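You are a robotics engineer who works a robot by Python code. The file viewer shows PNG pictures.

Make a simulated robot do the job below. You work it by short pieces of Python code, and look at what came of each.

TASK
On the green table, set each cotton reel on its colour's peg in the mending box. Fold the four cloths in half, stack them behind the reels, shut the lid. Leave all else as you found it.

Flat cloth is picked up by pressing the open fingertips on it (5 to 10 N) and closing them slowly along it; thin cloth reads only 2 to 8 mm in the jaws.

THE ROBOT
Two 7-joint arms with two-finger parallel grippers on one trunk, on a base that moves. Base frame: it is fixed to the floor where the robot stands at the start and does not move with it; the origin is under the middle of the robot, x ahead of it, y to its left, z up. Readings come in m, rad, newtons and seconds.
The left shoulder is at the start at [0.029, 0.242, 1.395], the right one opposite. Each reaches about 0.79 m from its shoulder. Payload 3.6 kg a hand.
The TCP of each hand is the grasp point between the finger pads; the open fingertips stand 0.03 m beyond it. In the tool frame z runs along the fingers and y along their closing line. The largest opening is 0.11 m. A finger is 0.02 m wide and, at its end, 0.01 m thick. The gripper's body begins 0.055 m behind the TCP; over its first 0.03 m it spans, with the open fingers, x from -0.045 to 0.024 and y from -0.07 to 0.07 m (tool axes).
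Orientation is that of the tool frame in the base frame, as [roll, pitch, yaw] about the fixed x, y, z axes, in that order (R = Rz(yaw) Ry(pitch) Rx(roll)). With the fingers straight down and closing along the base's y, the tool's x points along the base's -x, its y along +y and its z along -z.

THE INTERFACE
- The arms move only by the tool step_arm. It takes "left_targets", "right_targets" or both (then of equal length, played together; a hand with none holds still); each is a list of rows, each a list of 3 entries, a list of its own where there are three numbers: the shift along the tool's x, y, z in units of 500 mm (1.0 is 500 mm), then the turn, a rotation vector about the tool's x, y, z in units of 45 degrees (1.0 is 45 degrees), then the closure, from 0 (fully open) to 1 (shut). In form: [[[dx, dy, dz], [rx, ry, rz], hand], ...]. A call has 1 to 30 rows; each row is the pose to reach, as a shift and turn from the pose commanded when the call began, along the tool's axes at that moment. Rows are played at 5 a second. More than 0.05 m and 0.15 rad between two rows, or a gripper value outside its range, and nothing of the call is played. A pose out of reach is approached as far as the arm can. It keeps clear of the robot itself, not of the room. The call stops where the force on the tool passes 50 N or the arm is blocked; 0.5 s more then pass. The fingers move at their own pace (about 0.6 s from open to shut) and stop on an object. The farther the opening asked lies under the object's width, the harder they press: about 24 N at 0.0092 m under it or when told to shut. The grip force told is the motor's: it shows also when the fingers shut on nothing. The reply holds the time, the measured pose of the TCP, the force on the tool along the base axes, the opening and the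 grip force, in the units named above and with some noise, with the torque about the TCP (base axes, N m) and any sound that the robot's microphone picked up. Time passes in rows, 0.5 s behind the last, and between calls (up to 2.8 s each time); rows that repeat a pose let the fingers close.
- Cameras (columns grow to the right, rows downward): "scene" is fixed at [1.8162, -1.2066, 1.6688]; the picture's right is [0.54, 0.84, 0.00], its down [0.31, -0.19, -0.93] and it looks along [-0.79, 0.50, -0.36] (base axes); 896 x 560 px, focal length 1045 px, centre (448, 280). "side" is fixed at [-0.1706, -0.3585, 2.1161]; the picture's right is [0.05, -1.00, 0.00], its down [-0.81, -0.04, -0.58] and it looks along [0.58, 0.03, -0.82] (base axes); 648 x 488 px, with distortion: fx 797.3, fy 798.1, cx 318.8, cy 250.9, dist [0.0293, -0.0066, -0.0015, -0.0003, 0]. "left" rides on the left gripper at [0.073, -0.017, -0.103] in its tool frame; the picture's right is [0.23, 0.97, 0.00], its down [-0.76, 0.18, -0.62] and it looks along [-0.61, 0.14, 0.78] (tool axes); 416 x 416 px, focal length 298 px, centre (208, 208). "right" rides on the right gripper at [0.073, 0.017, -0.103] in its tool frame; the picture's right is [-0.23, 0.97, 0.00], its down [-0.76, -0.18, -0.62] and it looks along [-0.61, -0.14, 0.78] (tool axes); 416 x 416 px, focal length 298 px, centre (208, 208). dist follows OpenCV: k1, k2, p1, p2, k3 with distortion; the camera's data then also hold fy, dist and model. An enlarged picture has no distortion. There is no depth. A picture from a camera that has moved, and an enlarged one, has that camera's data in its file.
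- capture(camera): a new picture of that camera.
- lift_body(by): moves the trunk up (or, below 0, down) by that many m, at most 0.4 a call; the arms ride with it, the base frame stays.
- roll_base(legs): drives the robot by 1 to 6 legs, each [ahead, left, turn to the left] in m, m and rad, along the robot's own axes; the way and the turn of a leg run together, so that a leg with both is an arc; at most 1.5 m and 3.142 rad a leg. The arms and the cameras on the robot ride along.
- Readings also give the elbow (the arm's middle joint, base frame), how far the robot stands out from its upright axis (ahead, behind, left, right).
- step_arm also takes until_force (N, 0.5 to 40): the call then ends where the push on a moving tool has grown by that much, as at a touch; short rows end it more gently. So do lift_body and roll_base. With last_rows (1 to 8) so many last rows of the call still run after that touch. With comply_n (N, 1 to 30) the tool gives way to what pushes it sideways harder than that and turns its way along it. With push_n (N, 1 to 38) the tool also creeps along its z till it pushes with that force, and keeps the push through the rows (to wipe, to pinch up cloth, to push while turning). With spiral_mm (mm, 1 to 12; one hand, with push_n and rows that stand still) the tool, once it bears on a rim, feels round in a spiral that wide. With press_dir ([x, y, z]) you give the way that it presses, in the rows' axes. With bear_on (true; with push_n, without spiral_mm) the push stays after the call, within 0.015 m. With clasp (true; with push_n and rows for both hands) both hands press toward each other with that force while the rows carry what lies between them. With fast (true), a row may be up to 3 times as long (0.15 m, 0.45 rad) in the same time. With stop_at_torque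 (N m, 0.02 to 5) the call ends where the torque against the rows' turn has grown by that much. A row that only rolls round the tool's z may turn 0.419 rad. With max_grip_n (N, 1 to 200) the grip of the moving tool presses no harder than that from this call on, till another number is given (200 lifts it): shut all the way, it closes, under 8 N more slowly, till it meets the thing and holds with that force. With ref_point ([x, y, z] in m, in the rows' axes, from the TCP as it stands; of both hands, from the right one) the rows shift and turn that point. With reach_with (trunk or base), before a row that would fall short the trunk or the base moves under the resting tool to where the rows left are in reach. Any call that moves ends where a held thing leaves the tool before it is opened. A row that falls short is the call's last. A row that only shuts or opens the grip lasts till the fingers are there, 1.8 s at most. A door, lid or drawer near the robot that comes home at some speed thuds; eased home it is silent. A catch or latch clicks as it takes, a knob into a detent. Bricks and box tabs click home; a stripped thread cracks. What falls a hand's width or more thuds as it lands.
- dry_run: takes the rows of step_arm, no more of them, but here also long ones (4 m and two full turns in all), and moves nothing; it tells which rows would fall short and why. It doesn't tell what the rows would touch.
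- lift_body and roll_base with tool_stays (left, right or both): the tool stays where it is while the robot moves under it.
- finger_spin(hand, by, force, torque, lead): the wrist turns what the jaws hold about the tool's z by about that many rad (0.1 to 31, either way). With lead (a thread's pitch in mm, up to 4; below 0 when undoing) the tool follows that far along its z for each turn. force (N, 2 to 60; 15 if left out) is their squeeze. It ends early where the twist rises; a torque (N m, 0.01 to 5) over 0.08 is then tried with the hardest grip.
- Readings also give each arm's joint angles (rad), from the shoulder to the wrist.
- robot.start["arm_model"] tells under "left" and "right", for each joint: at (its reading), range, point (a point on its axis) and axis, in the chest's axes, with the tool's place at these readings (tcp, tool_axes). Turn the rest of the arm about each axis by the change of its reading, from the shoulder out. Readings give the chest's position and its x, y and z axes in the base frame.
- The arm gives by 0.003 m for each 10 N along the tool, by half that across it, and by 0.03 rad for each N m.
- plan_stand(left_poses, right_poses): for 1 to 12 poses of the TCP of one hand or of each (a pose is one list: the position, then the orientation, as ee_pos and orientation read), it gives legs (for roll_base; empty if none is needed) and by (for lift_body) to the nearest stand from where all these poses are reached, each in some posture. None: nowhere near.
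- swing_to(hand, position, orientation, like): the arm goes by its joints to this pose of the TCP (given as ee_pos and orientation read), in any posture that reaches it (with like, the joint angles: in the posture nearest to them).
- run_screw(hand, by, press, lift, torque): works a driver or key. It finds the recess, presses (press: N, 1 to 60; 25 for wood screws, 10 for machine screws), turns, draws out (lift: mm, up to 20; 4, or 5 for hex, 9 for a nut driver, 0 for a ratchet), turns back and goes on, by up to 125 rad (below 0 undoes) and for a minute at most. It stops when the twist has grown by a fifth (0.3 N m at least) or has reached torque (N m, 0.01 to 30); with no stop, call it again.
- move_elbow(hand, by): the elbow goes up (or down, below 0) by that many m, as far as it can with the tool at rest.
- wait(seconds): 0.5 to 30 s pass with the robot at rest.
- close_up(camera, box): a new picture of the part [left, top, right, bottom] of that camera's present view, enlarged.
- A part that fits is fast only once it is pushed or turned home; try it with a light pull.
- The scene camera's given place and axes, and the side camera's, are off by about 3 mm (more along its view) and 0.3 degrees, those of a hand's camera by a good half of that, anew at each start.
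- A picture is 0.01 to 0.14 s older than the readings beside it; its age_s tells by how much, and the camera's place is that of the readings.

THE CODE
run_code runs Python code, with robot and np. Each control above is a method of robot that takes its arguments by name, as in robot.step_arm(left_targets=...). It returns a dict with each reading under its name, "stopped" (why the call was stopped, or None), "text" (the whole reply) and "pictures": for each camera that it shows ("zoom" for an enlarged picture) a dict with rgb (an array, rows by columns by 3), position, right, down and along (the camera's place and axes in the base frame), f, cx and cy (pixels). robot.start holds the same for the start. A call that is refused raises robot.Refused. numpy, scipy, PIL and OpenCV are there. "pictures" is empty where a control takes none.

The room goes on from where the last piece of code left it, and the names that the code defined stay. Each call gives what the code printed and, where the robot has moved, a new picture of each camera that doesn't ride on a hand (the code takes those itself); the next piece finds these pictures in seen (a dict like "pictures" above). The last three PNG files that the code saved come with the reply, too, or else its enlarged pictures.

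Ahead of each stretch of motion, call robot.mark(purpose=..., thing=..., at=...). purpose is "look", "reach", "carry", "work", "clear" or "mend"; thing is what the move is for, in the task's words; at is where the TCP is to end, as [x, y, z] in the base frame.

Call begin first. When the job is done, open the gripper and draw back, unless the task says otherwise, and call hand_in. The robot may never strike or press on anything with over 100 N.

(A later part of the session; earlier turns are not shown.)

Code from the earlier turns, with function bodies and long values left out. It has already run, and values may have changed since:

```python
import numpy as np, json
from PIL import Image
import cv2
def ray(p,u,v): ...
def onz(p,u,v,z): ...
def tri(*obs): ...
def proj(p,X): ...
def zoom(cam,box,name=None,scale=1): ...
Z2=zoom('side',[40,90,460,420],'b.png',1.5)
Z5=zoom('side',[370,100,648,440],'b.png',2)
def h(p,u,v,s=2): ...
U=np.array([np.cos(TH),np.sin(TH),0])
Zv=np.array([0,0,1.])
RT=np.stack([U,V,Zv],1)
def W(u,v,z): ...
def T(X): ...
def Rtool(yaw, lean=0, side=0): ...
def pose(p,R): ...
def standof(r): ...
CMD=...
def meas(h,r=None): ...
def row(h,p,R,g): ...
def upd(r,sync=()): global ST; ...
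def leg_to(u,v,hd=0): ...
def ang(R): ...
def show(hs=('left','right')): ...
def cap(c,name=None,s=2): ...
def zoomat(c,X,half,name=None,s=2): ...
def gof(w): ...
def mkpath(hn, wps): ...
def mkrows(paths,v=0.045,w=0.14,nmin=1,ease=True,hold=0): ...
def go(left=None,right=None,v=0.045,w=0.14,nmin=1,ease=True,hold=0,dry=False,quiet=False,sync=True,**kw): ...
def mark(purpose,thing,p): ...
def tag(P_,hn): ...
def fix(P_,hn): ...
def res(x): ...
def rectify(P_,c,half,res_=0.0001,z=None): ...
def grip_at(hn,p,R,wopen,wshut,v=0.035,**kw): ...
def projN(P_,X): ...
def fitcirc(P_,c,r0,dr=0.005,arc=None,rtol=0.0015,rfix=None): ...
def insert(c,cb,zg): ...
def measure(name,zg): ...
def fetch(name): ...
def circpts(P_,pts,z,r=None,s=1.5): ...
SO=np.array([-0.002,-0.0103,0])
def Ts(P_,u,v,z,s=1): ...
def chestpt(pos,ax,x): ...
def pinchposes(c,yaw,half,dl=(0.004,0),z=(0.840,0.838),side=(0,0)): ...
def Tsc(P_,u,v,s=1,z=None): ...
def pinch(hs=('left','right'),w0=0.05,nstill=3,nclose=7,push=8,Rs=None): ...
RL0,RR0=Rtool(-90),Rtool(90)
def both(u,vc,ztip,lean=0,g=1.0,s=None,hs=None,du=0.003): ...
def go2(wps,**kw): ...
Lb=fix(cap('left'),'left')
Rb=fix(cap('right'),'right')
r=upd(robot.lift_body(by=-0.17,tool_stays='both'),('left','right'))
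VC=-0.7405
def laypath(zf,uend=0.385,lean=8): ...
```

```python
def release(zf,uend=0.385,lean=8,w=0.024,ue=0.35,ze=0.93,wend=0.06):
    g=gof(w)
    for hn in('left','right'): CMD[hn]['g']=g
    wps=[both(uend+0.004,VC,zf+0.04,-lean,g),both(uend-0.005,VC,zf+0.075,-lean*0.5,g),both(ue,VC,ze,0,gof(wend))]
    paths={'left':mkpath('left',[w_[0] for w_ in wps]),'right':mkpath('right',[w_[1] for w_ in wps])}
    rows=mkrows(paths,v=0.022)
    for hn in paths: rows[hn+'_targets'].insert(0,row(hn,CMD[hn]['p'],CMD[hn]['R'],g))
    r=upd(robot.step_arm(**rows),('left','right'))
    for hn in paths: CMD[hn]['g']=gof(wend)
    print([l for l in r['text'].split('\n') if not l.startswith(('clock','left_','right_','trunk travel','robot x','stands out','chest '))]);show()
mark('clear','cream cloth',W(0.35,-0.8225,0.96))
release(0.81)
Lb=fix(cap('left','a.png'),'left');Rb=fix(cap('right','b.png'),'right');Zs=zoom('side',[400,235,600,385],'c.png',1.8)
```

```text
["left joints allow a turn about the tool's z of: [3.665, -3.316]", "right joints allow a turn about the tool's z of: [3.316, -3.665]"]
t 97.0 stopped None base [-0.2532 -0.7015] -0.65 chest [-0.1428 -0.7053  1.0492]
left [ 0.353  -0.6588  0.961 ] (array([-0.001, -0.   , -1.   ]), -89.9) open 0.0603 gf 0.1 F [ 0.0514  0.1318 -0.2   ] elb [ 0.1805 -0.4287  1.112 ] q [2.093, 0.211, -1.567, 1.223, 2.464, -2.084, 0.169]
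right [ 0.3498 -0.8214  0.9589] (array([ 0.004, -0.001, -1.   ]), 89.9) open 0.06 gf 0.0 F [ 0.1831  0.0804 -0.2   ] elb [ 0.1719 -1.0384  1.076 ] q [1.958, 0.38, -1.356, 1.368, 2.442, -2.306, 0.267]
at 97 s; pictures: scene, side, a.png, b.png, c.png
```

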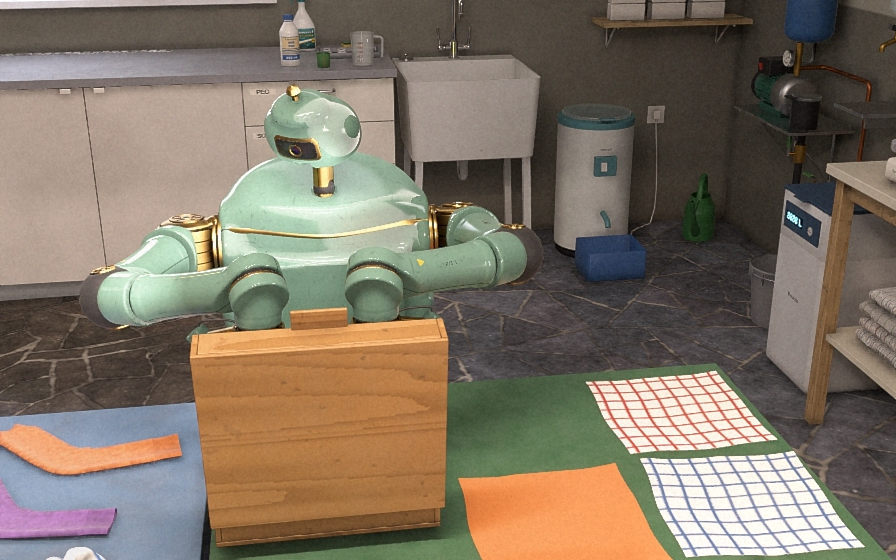

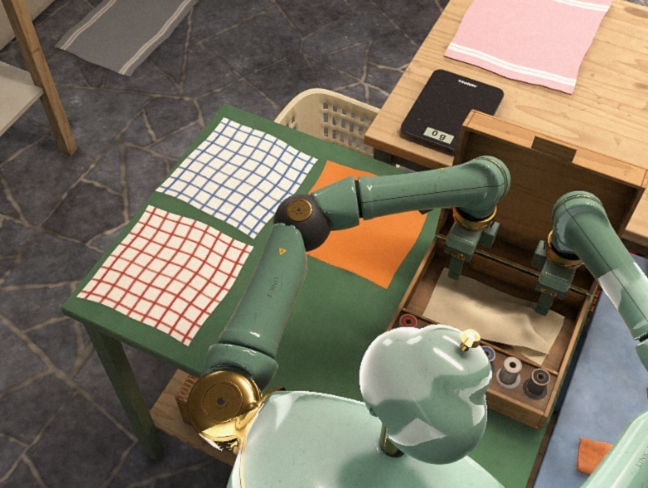

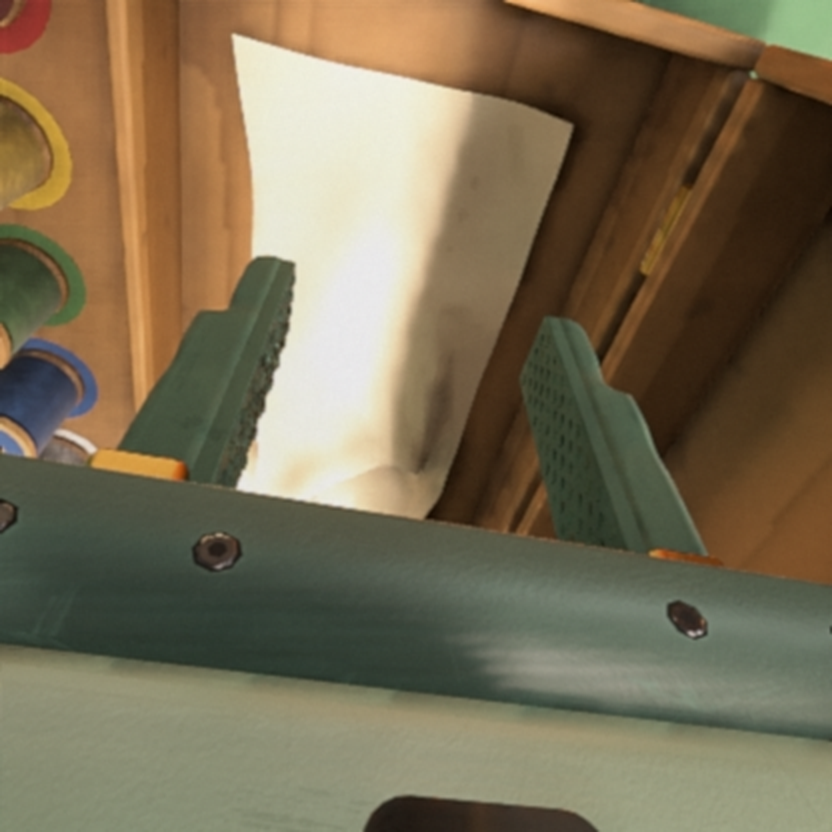

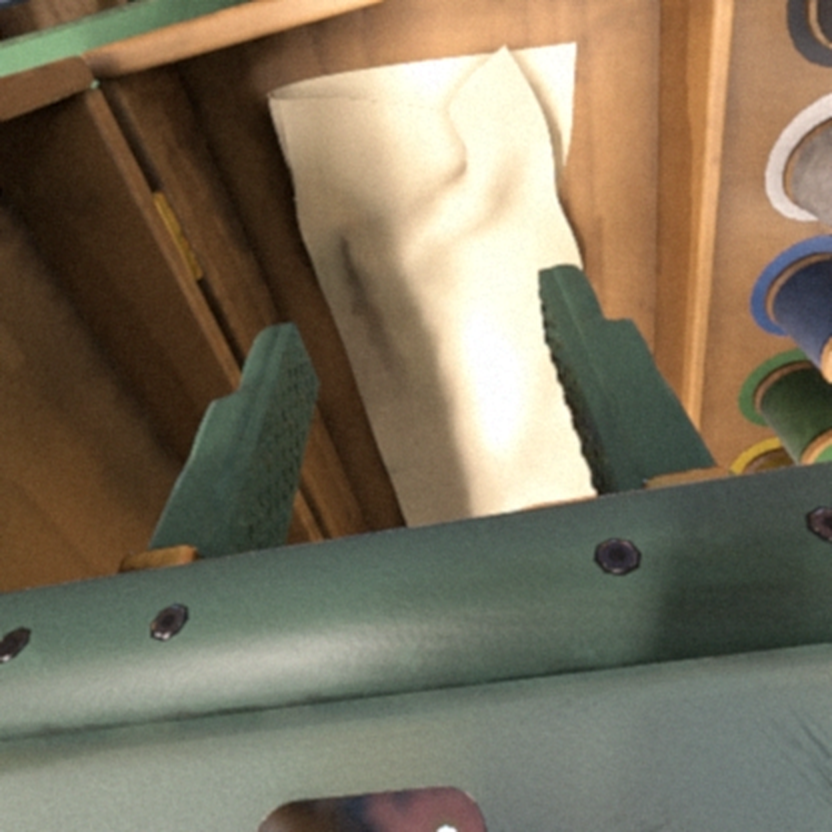

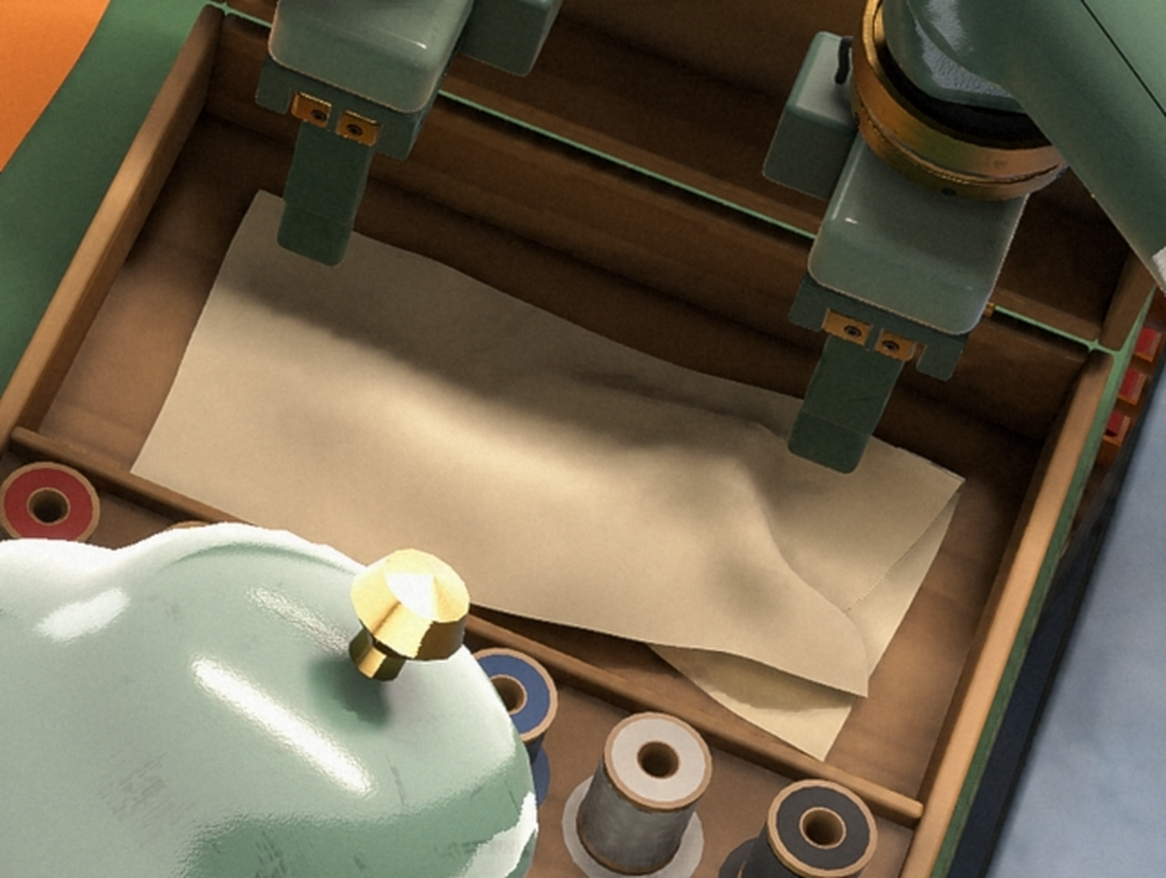

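```python
Ra=fix(zoom('right',[120,10,320,210]),'right')
im=Ra['rgb'].astype(float);Image.fromarray(np.clip((im-60)*1.3,0,255).astype(np.uint8)).resize((832,832),Image.LANCZOS).save('a.png')
La=fix(zoom('left',[100,0,300,200],'b.png',2),'left')
Zs2=zoom('side',[480,295,580,375],'c.png',1.6)
for nm,uv in dict(bot=(576,43),top=(504,46),fold=(270,96)).items(): print(nm,T(onz(Rb,uv[0]/2,uv[1]/2,0.813)))
for nm,uv in dict(corner=(233,34),fold=(573,125)).items(): print(nm,T(onz(Lb,uv[0]/2,uv[1]/2,0.814)))
Zs_=dict(Zs);Zs_['position']=Zs['position']+RT@SO
for nm,a,b in (('bot',(576,43),(825,761)),('top',(504,46),(867,697)),('fold',(270,96),(965,480))):
    X,e=tri((Rb,a[0]/2,a[1]/2),(Zs_,b[0]/1.8,b[1]/1.8));print(nm,T(X),e)
for nm,a,b in (('corner',(233,34),(131,469)),('fold',(573,125),(260,190))):
    X,e=tri((Lb,a[0]/2,a[1]/2),(Zs_,b[0]/1.8,b[1]/1.8));print(nm,T(X),e)
```

```text
bot [ 0.2848 -0.8565  0.813 ]
top [ 0.31   -0.8614  0.813 ]
fold [ 0.3976 -0.8655  0.813 ]
corner [ 0.2765 -0.6264  0.814 ]
fold [ 0.4049 -0.6267  0.814 ]
bot [ 0.2853 -0.8575  0.8158] [0.0005298513258215244, 0.0005298513258213688]
top [ 0.3105 -0.8625  0.8192] [0.00022003344508508927, 0.0002200334450851839]
fold [ 0.3937 -0.8672  0.8287] [0.00034625023616490083, 0.00034625023616490023]
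corner [ 0.2795 -0.6258  0.8255] [0.001293933975346203, 0.0012939339753461046]
fold [ 0.4017 -0.6246  0.8233] [0.0008187156865765523, 0.0008187156865765286]
at 97 s; pictures: a.png, b.png, c.png
```

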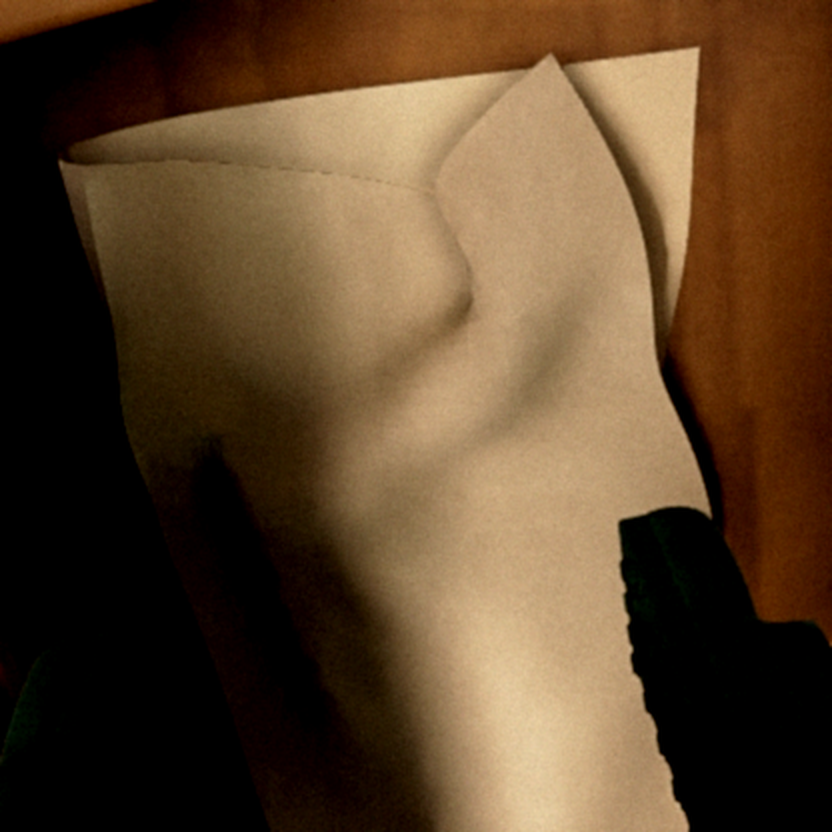

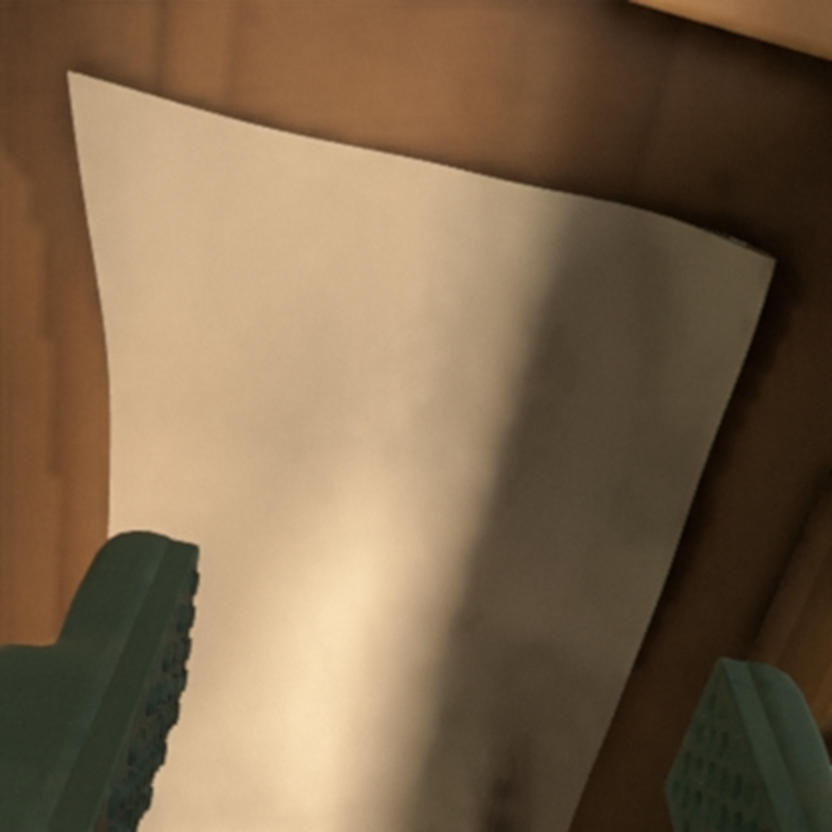

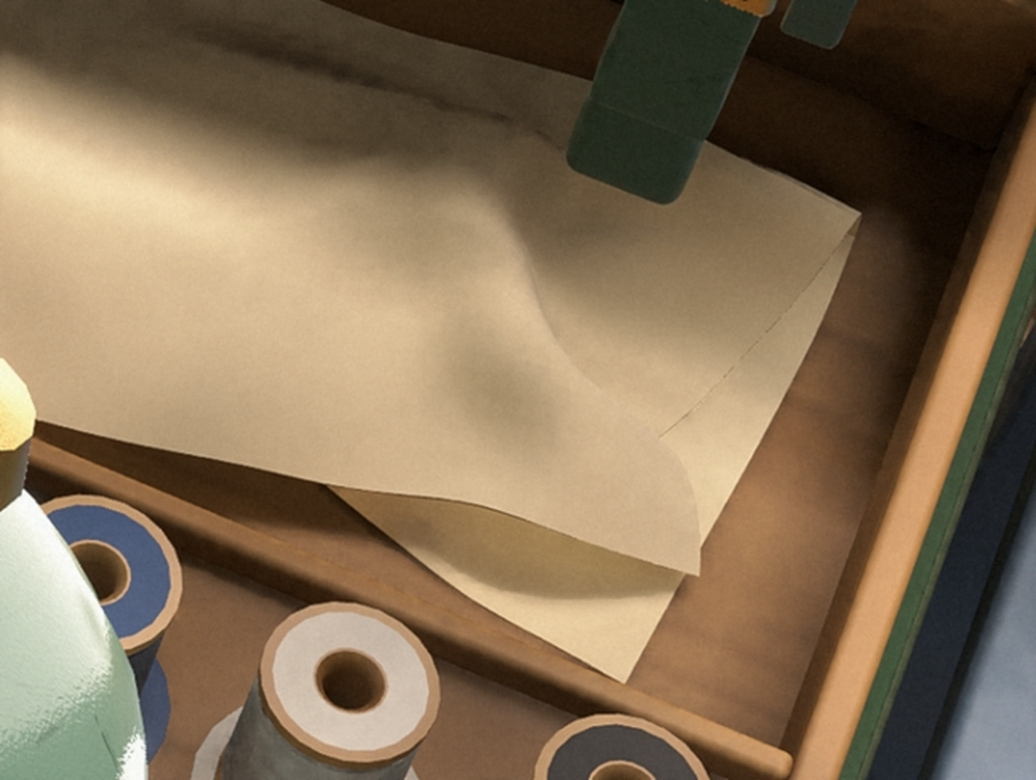

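```python
def topview(P_,c,half,name,res_=0.0002,gain=None):
    im=rectify(P_,c,half,res_).copy();n=im.shape[0];t=T(c)
    if gain: im=np.clip((im.astype(float)-gain[0])*gain[1],0,255).astype(np.uint8)
    for a in np.arange(np.ceil((t[0]-half)/0.02)*0.02,t[0]+half,0.02):
        y=int((t[0]-a)/res_+(n-1)/2);cv2.line(im,(0,y),(12,y),(0,255,255),1);cv2.putText(im,'%.2f'%a,(14,y+4),0,0.45,(0,255,255),1)
        for b in np.arange(np.ceil((t[1]-half)/0.02)*0.02,t[1]+half,0.02):
            x=int((t[1]-b)/res_+(n-1)/2);cv2.circle(im,(x,y),1,(255,0,0),-1)
    for b in np.arange(np.ceil((t[1]-half)/0.02)*0.02,t[1]+half,0.02):
        x=int((t[1]-b)/res_+(n-1)/2);cv2.putText(im,'%.2f'%b,(x-20,14),0,0.45,(0,255,255),1)
    Image.fromarray(im).save(name)
topview(Ra,W(0.345,-0.81,0.82),0.08,'a.png')
Zs2_=dict(Zs2);Zs2_['position']=Zs2['position']+RT@SO
topview(Zs2_,W(0.345,-0.81,0.82),0.08,'b.png')
for nm,a,b in (('crest end',(433,190),(668,438)),('edge cross',(662,370),(330,486))):
    X,e=tri((Ra,a[0]/2,a[1]/2),(Zs2_,b[0]/1.6,b[1]/1.6));print(nm,T(X),e)
```

```text
crest end [ 0.3333 -0.848   0.8244] [0.0005513938835896975, 0.0005513938835894543]
edge cross [ 0.2977 -0.799   0.8149] [0.004718898801128864, 0.004718898801128762]
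at 97 s; pictures: a.png, b.png
```

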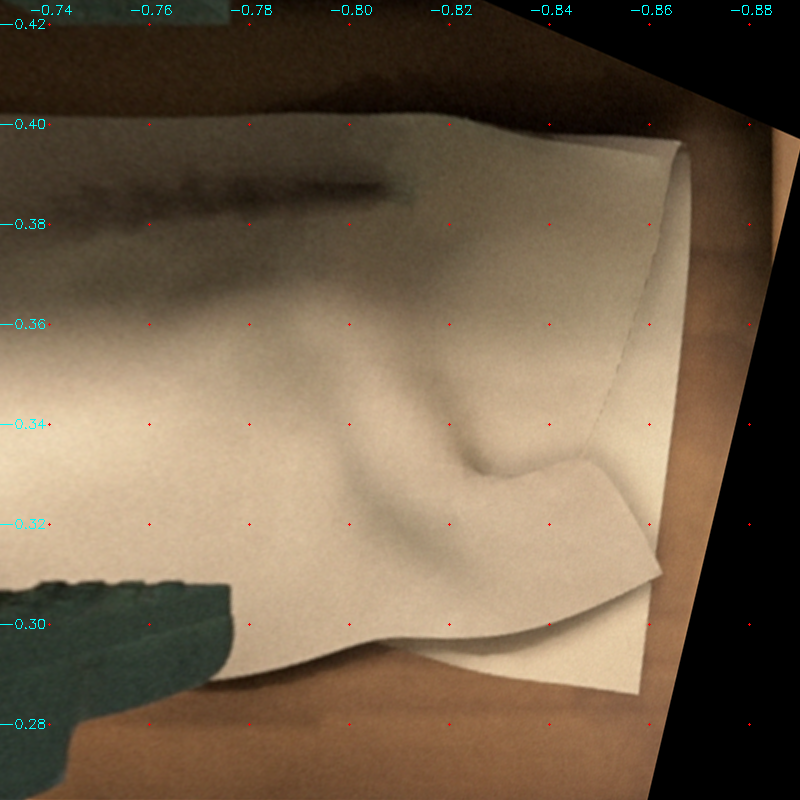

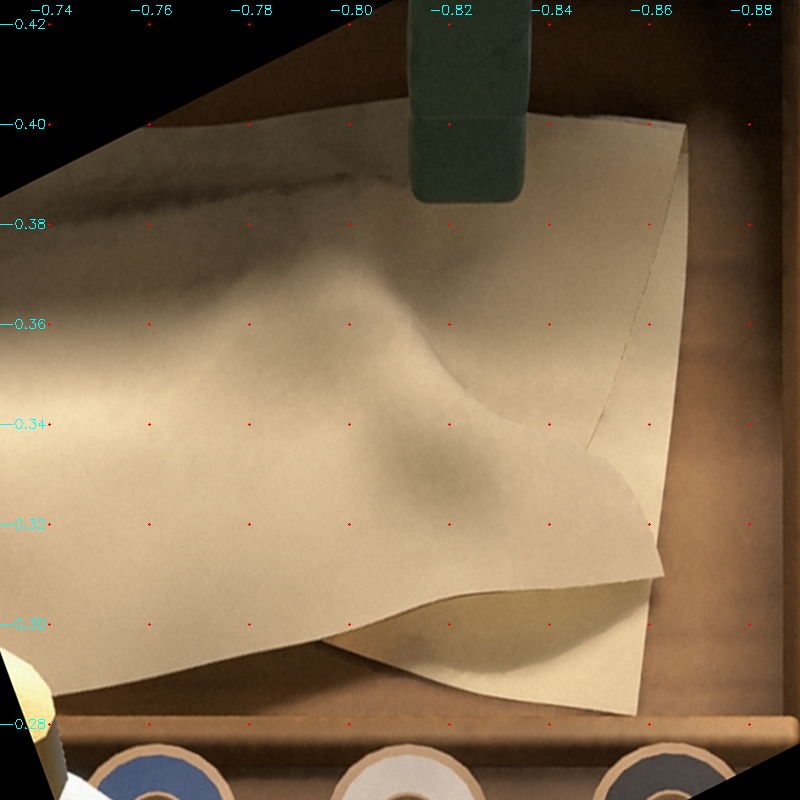

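```python
mark('mend','cream cloth',W(0.322,-0.836,0.846))
go(right=[(W(0.336,-0.835,0.89),RR0,gof(0.04)),(W(0.335,-0.836,0.851),RR0,gof(0.04))],v=0.03)
p0=CMD['right']['p'].copy()
rows=[row('right',p0,RR0,gof(0.04))]*3+[row('right',p0-U*d/2,RR0,gof(0.04+d)) for d in(0.0065,0.013,0.0195,0.026)]
r=upd(robot.step_arm(right_targets=rows,push_n=3),('right',));CMD['right']['g']=gof(0.066);show(('right',))
Ra=fix(zoom('right',[60,0,360,300],'a.png',2),'right');Zs2=zoom('side',[480,295,580,375],'c.png',1.6)
```

```text
5 rows ["right joints allow a turn about the tool's z of: [3.491, -3.491]"]
t 98.6 stopped None base [-0.2532 -0.7015] -0.65 chest [-0.1425 -0.7054  1.0488]
right [ 0.3351 -0.8361  0.8511] (array([ 0.002, -0.003, -1.   ]), 89.8) open 0.0397 gf 0.0 F [0.4578 0.201  0.    ] elb [ 0.1612 -1.0638  0.9978] q [1.689, 0.464, -1.307, 1.532, 2.152, -2.169, 0.215]
t 100.4 stopped None base [-0.2532 -0.7015] -0.65 chest [-0.1429 -0.7053  1.0489]
right [ 0.3223 -0.8363  0.8451] (array([ 0.002,  0.004, -1.   ]), 90.2) open 0.0661 gf 0.0 F [1.4427 0.1965 3.6   ] elb [ 0.1568 -1.0713  0.9931] q [1.672, 0.492, -1.312, 1.597, 2.143, -2.15, 0.234]
at 100 s; pictures: scene, side, a.png, c.png
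```

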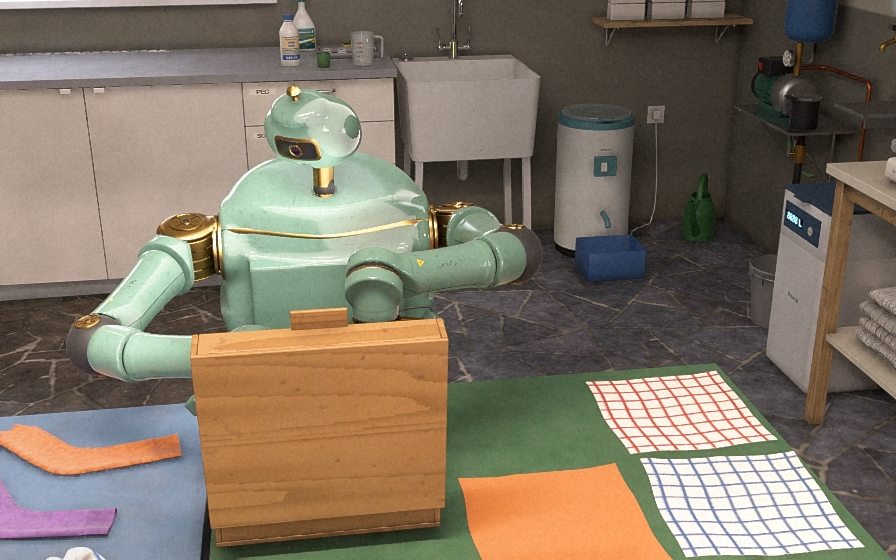

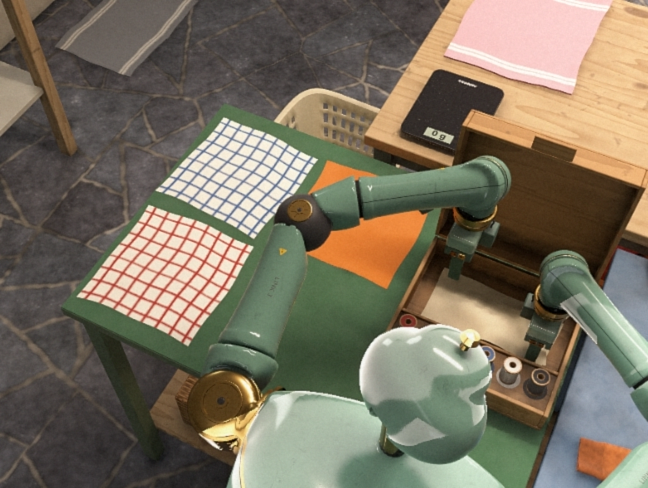

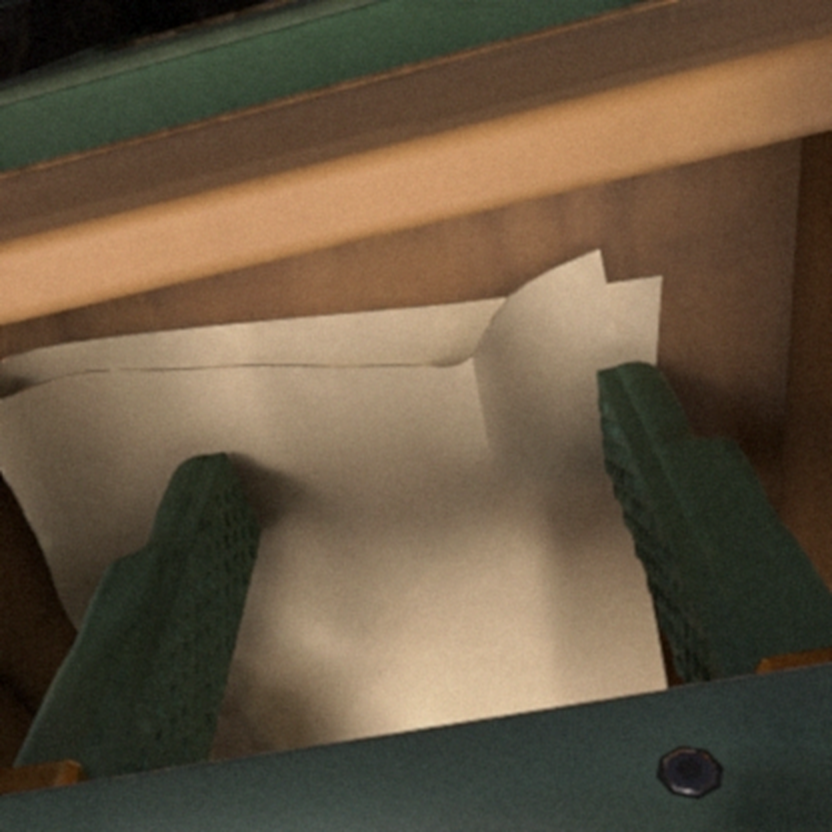

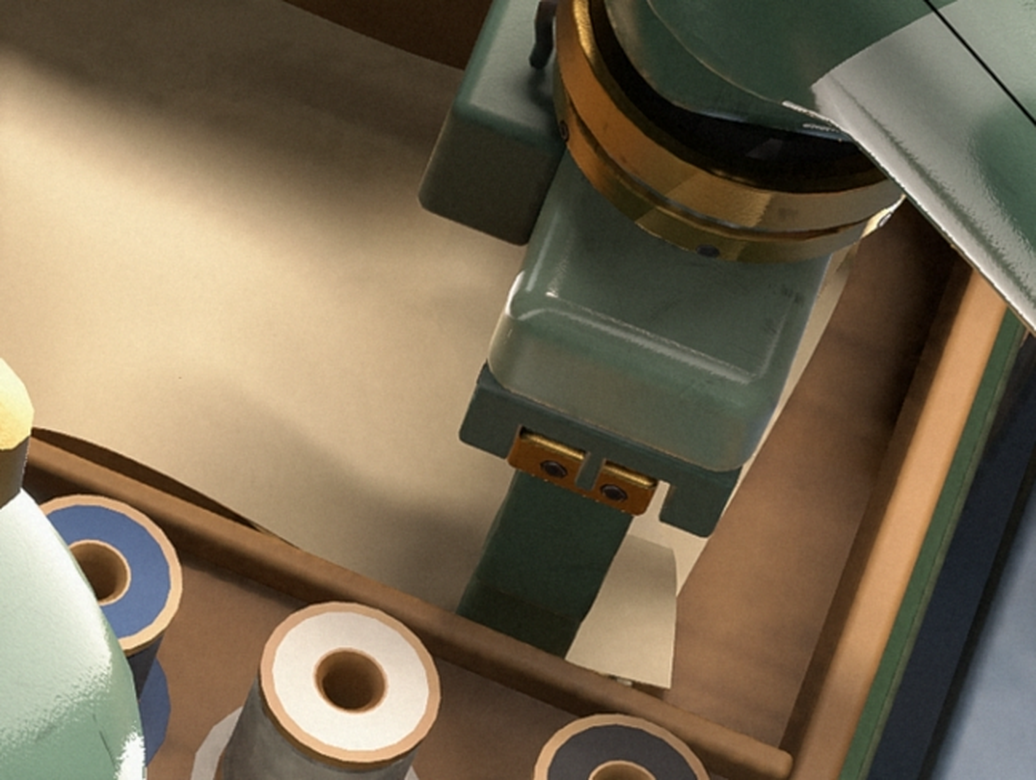

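```python
mark('clear','cream cloth',W(0.35,-0.8205,0.96))
go(right=[(CMD['right']['p']+0.04*Zv,RR0,None),(W(0.35,-0.8205,0.96),RR0,gof(0.06))],v=0.03)
Ra=fix(zoom('right',[100,0,340,240],'a.png',2),'right');Zs=zoom('side',[400,235,600,385],'c.png',1.8)
Zo=zoom('side',[60,100,450,360],'b.png',2)
# lid angle
for k,(u,v) in dict(l=(748,72),r=(1268,254)).items():
    o,d=ray(Z5,u/2,v/2);o=T(o)+SO;d=RT.T@d
    f=lambda t:np.hypot(*( (o+t*d)[[0,2]]-[0.441,0.859]))-0.272
    from scipy.optimize import brentq
    ts=np.linspace(0.9,1.7,200);fs=[f(t) for t in ts]
    for i in range(199):
        if fs[i]*fs[i+1]<0: X=o+brentq(f,ts[i],ts[i+1])*d;print(k,X,np.degrees(np.arctan2(X[2]-0.859,-(X[0]-0.441))))
```

```text
6 rows ["right joints allow a turn about the tool's z of: [3.316, -3.665]"]
t 101.9 stopped None base [-0.2532 -0.7015] -0.65 chest [-0.1425 -0.7054  1.0488]
right [ 0.3495 -0.8196  0.9584] (array([-0.006, -0.004, -1.   ]), 89.8) open 0.0603 gf 0.1 F [0.3372 0.4757 0.2   ] elb [ 0.1719 -1.0362  1.077 ] q [1.967, 0.374, -1.37, 1.358, 2.454, -2.302, 0.267]
l [ 0.4778 -0.585   1.1285] 97.77192987443554
r [ 0.476  -0.8948  1.1287] 97.38745698040539
at 102 s; pictures: scene, side, a.png, c.png, b.png
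```

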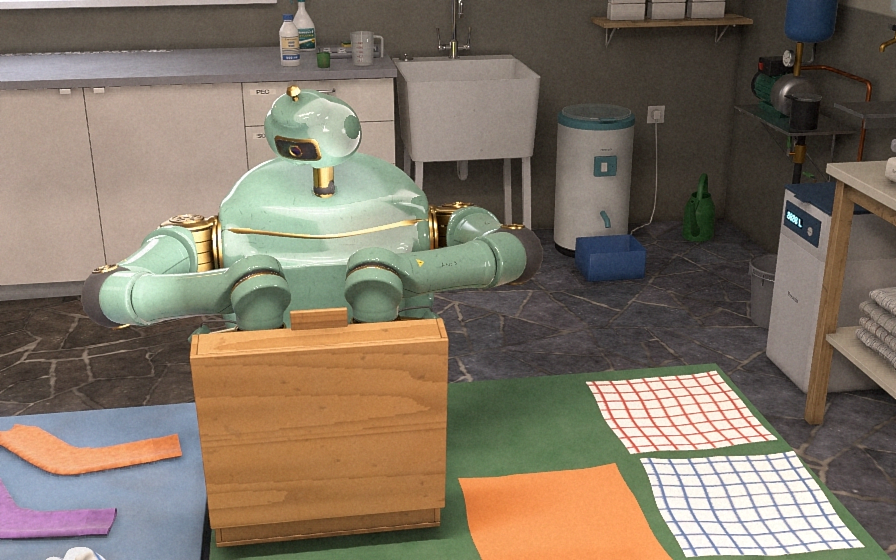

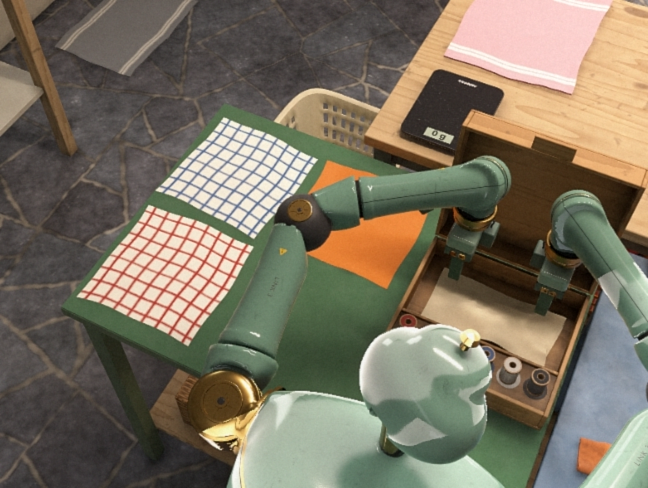

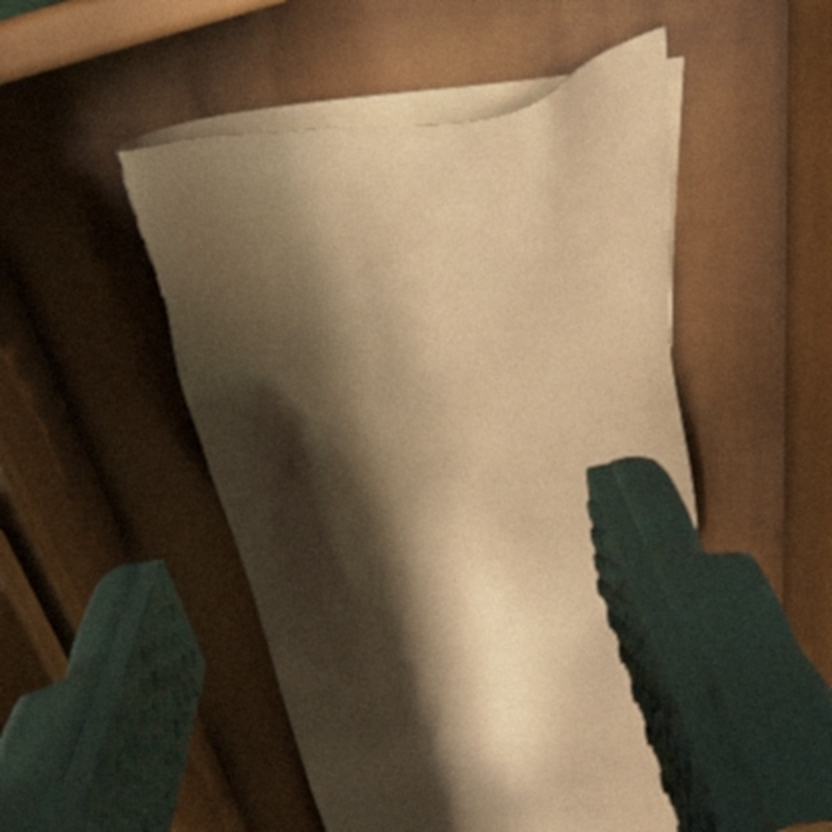

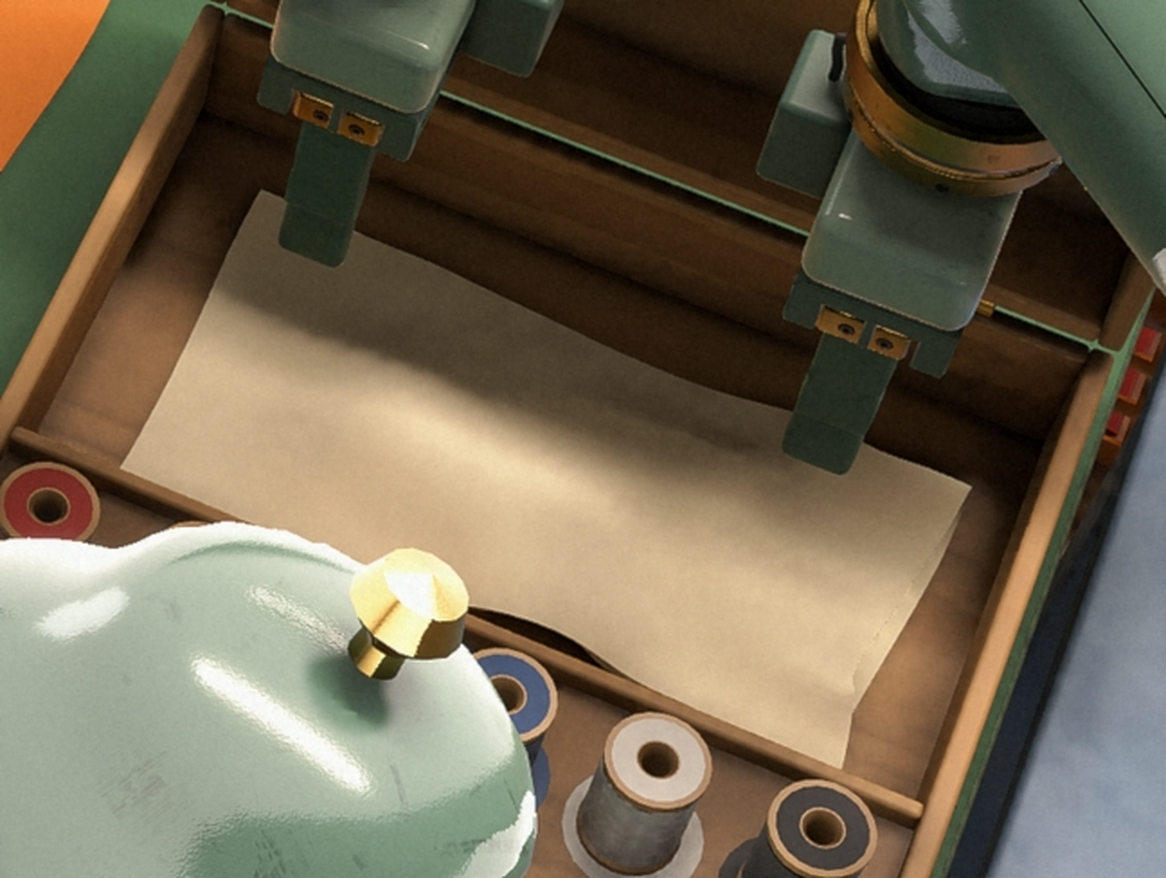

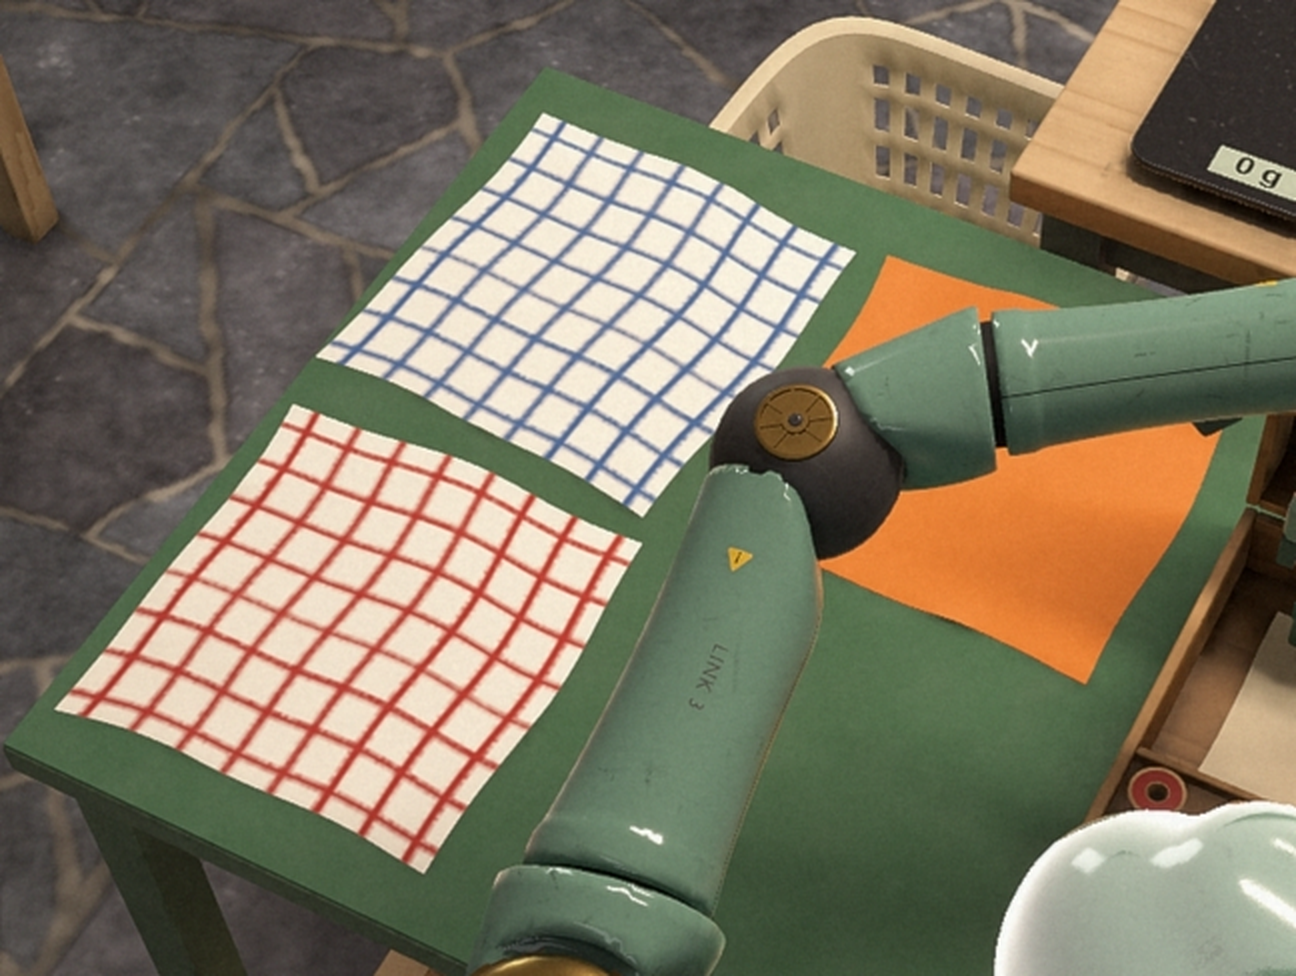

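```python
mark('reach','orange cloth',W(0.442,-0.492,0.836))
r=upd(robot.roll_base(legs=[leg_to(-0.245,-0.405)]),('left','right'));print(r['text'].split('chest axes')[1]);show()
Lb=fix(cap('left','a.png'),'left');Rb=fix(cap('right','b.png'),'right')
```

```text
: [[0.8766, -0.378, -0.2979], [0.3959, 0.9183, -0.0004], [0.2737, -0.1176, 0.9546]]
t 104.2 stopped None base [-0.2453 -0.4076] 0.44 chest [-0.1365 -0.4081  1.0488]
left [ 0.3583 -0.3555  0.9608] (array([-0.001, -0.   , -1.   ]), -89.2) open 0.0603 gf 0.2 F [-0.172   0.1429  0.    ] elb [ 0.1831 -0.1282  1.1119] q [2.094, 0.209, -1.567, 1.222, 2.468, -2.086, 0.169]
right [ 0.3573 -0.5162  0.9585] (array([-0.004, -0.004, -1.   ]), 90.5) open 0.0603 gf 0.0 F [ 0.2747  0.1206 -0.3   ] elb [ 0.1831 -0.7354  1.0771] q [1.967, 0.375, -1.368, 1.358, 2.452, -2.3, 0.265]
at 104 s; pictures: scene, side, a.png, b.png
```

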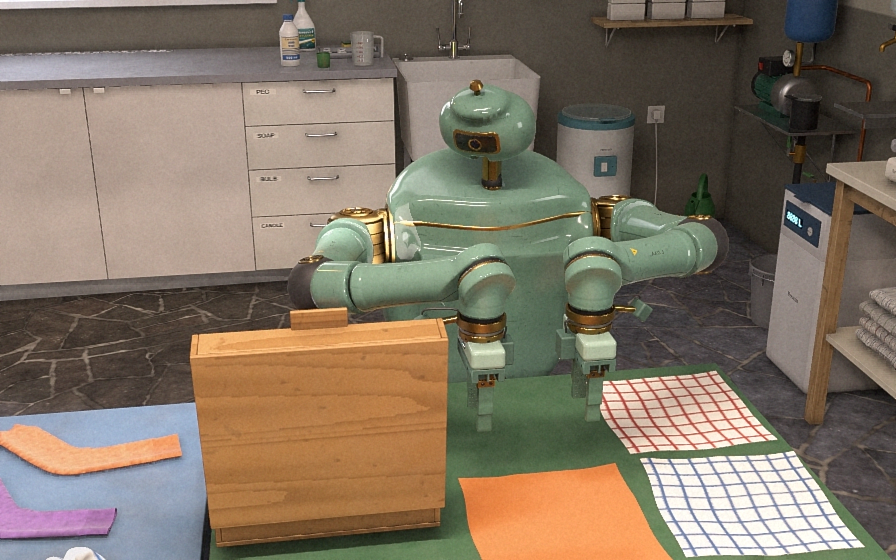

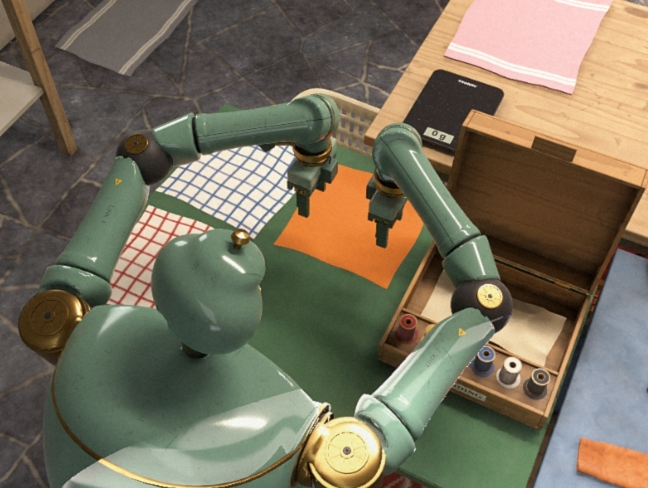

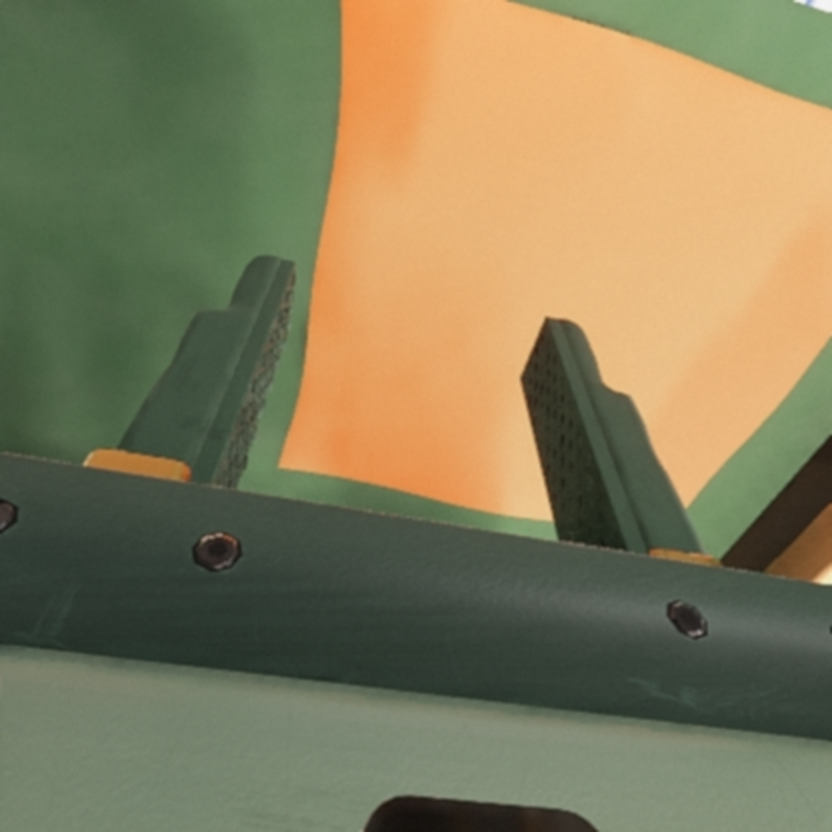

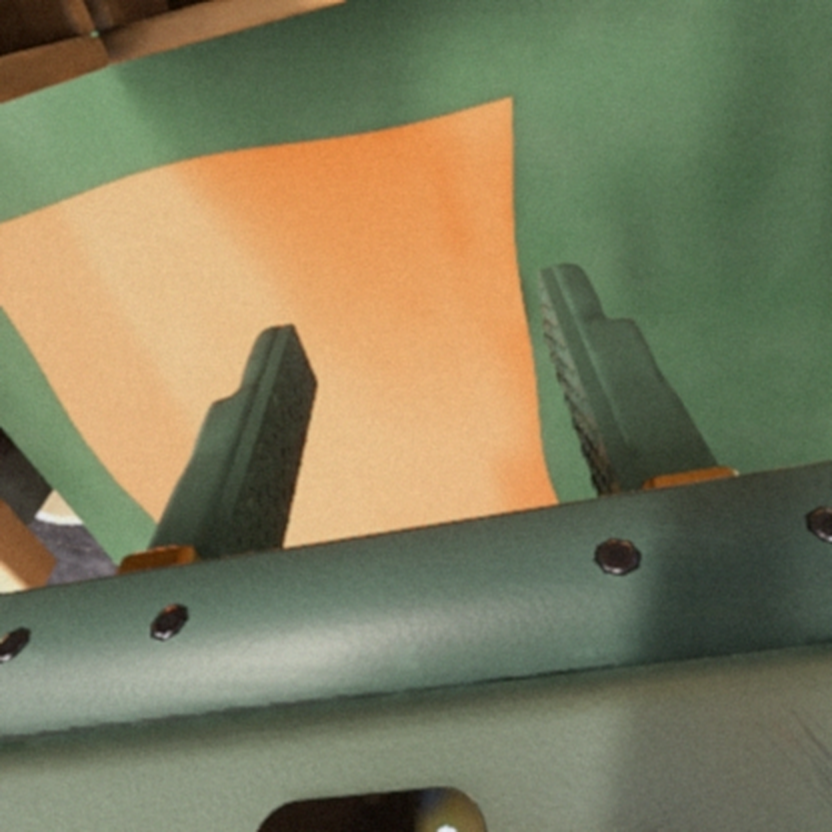

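```python
zc=0.803
print('R',[T(onz(Rb,u/2,v/2,zc))[:2] for u,v in((513,97),(515,230),(545,465),(85,440),(20,335))])
print('L',[T(onz(Lb,u/2,v/2,zc+0.001))[:2] for u,v in((279,468),(342,60),(325,210),(780,410),(700,500))])
print('side near',[Ts(Z2,u,v,zc,1.5)[:2] for u,v in((538,342),(600,357),(660,382),(725,410),(789,440))])
print('side far',[Ts(Z2,u,v,zc,1.5)[:2] for u,v in((656,156),(720,171),(780,187),(835,215),(893,241))])
print('hinge',T(onz(Rb,95/2,35/2,0.859)))
(pl,Rl_),(pr,Rr_)=pinchposes((0.4407,-0.4136),1.1,0.078,dl=(0.003,0),z=(0.838,0.837))
g6=gof(0.06)
wl=[(W(0.425,-0.337,0.905),Rl_,g6),(pl+0.025*Zv,Rl_,g6),(pl,Rl_,g6)]
wr=[(W(0.422,-0.493,0.905),Rr_,g6),(pr+0.025*Zv,Rr_,g6),(pr,Rr_,g6)]
go(wl,wr,v=0.028,dry=True);print(T(pl),T(pr))
```

```text
R [array([ 0.3145, -0.5379]), array([ 0.32  , -0.4848]), array([ 0.3194, -0.3383]), array([ 0.5746, -0.4162]), array([ 0.5679, -0.4856])]
L [array([ 0.3178, -0.5414]), array([ 0.3196, -0.3239]), array([ 0.3217, -0.3816]), array([ 0.5809, -0.4311]), array([ 0.5759, -0.5058])]
side near [array([ 0.3123, -0.2912]), array([ 0.3228, -0.3496]), array([ 0.3226, -0.4105]), array([ 0.3214, -0.4756]), array([ 0.318 , -0.5393])]
side far [array([ 0.5639, -0.2871]), array([ 0.5745, -0.352 ]), array([ 0.582, -0.413]), array([ 0.5734, -0.4748]), array([ 0.5685, -0.5368])]
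hinge [ 0.4363 -0.592   0.859 ]
7 rows: every row is in reach
[ 0.4422 -0.3356  0.838 ] [ 0.4422 -0.4916  0.837 ]
at 104 s; pictures: scene, side
```

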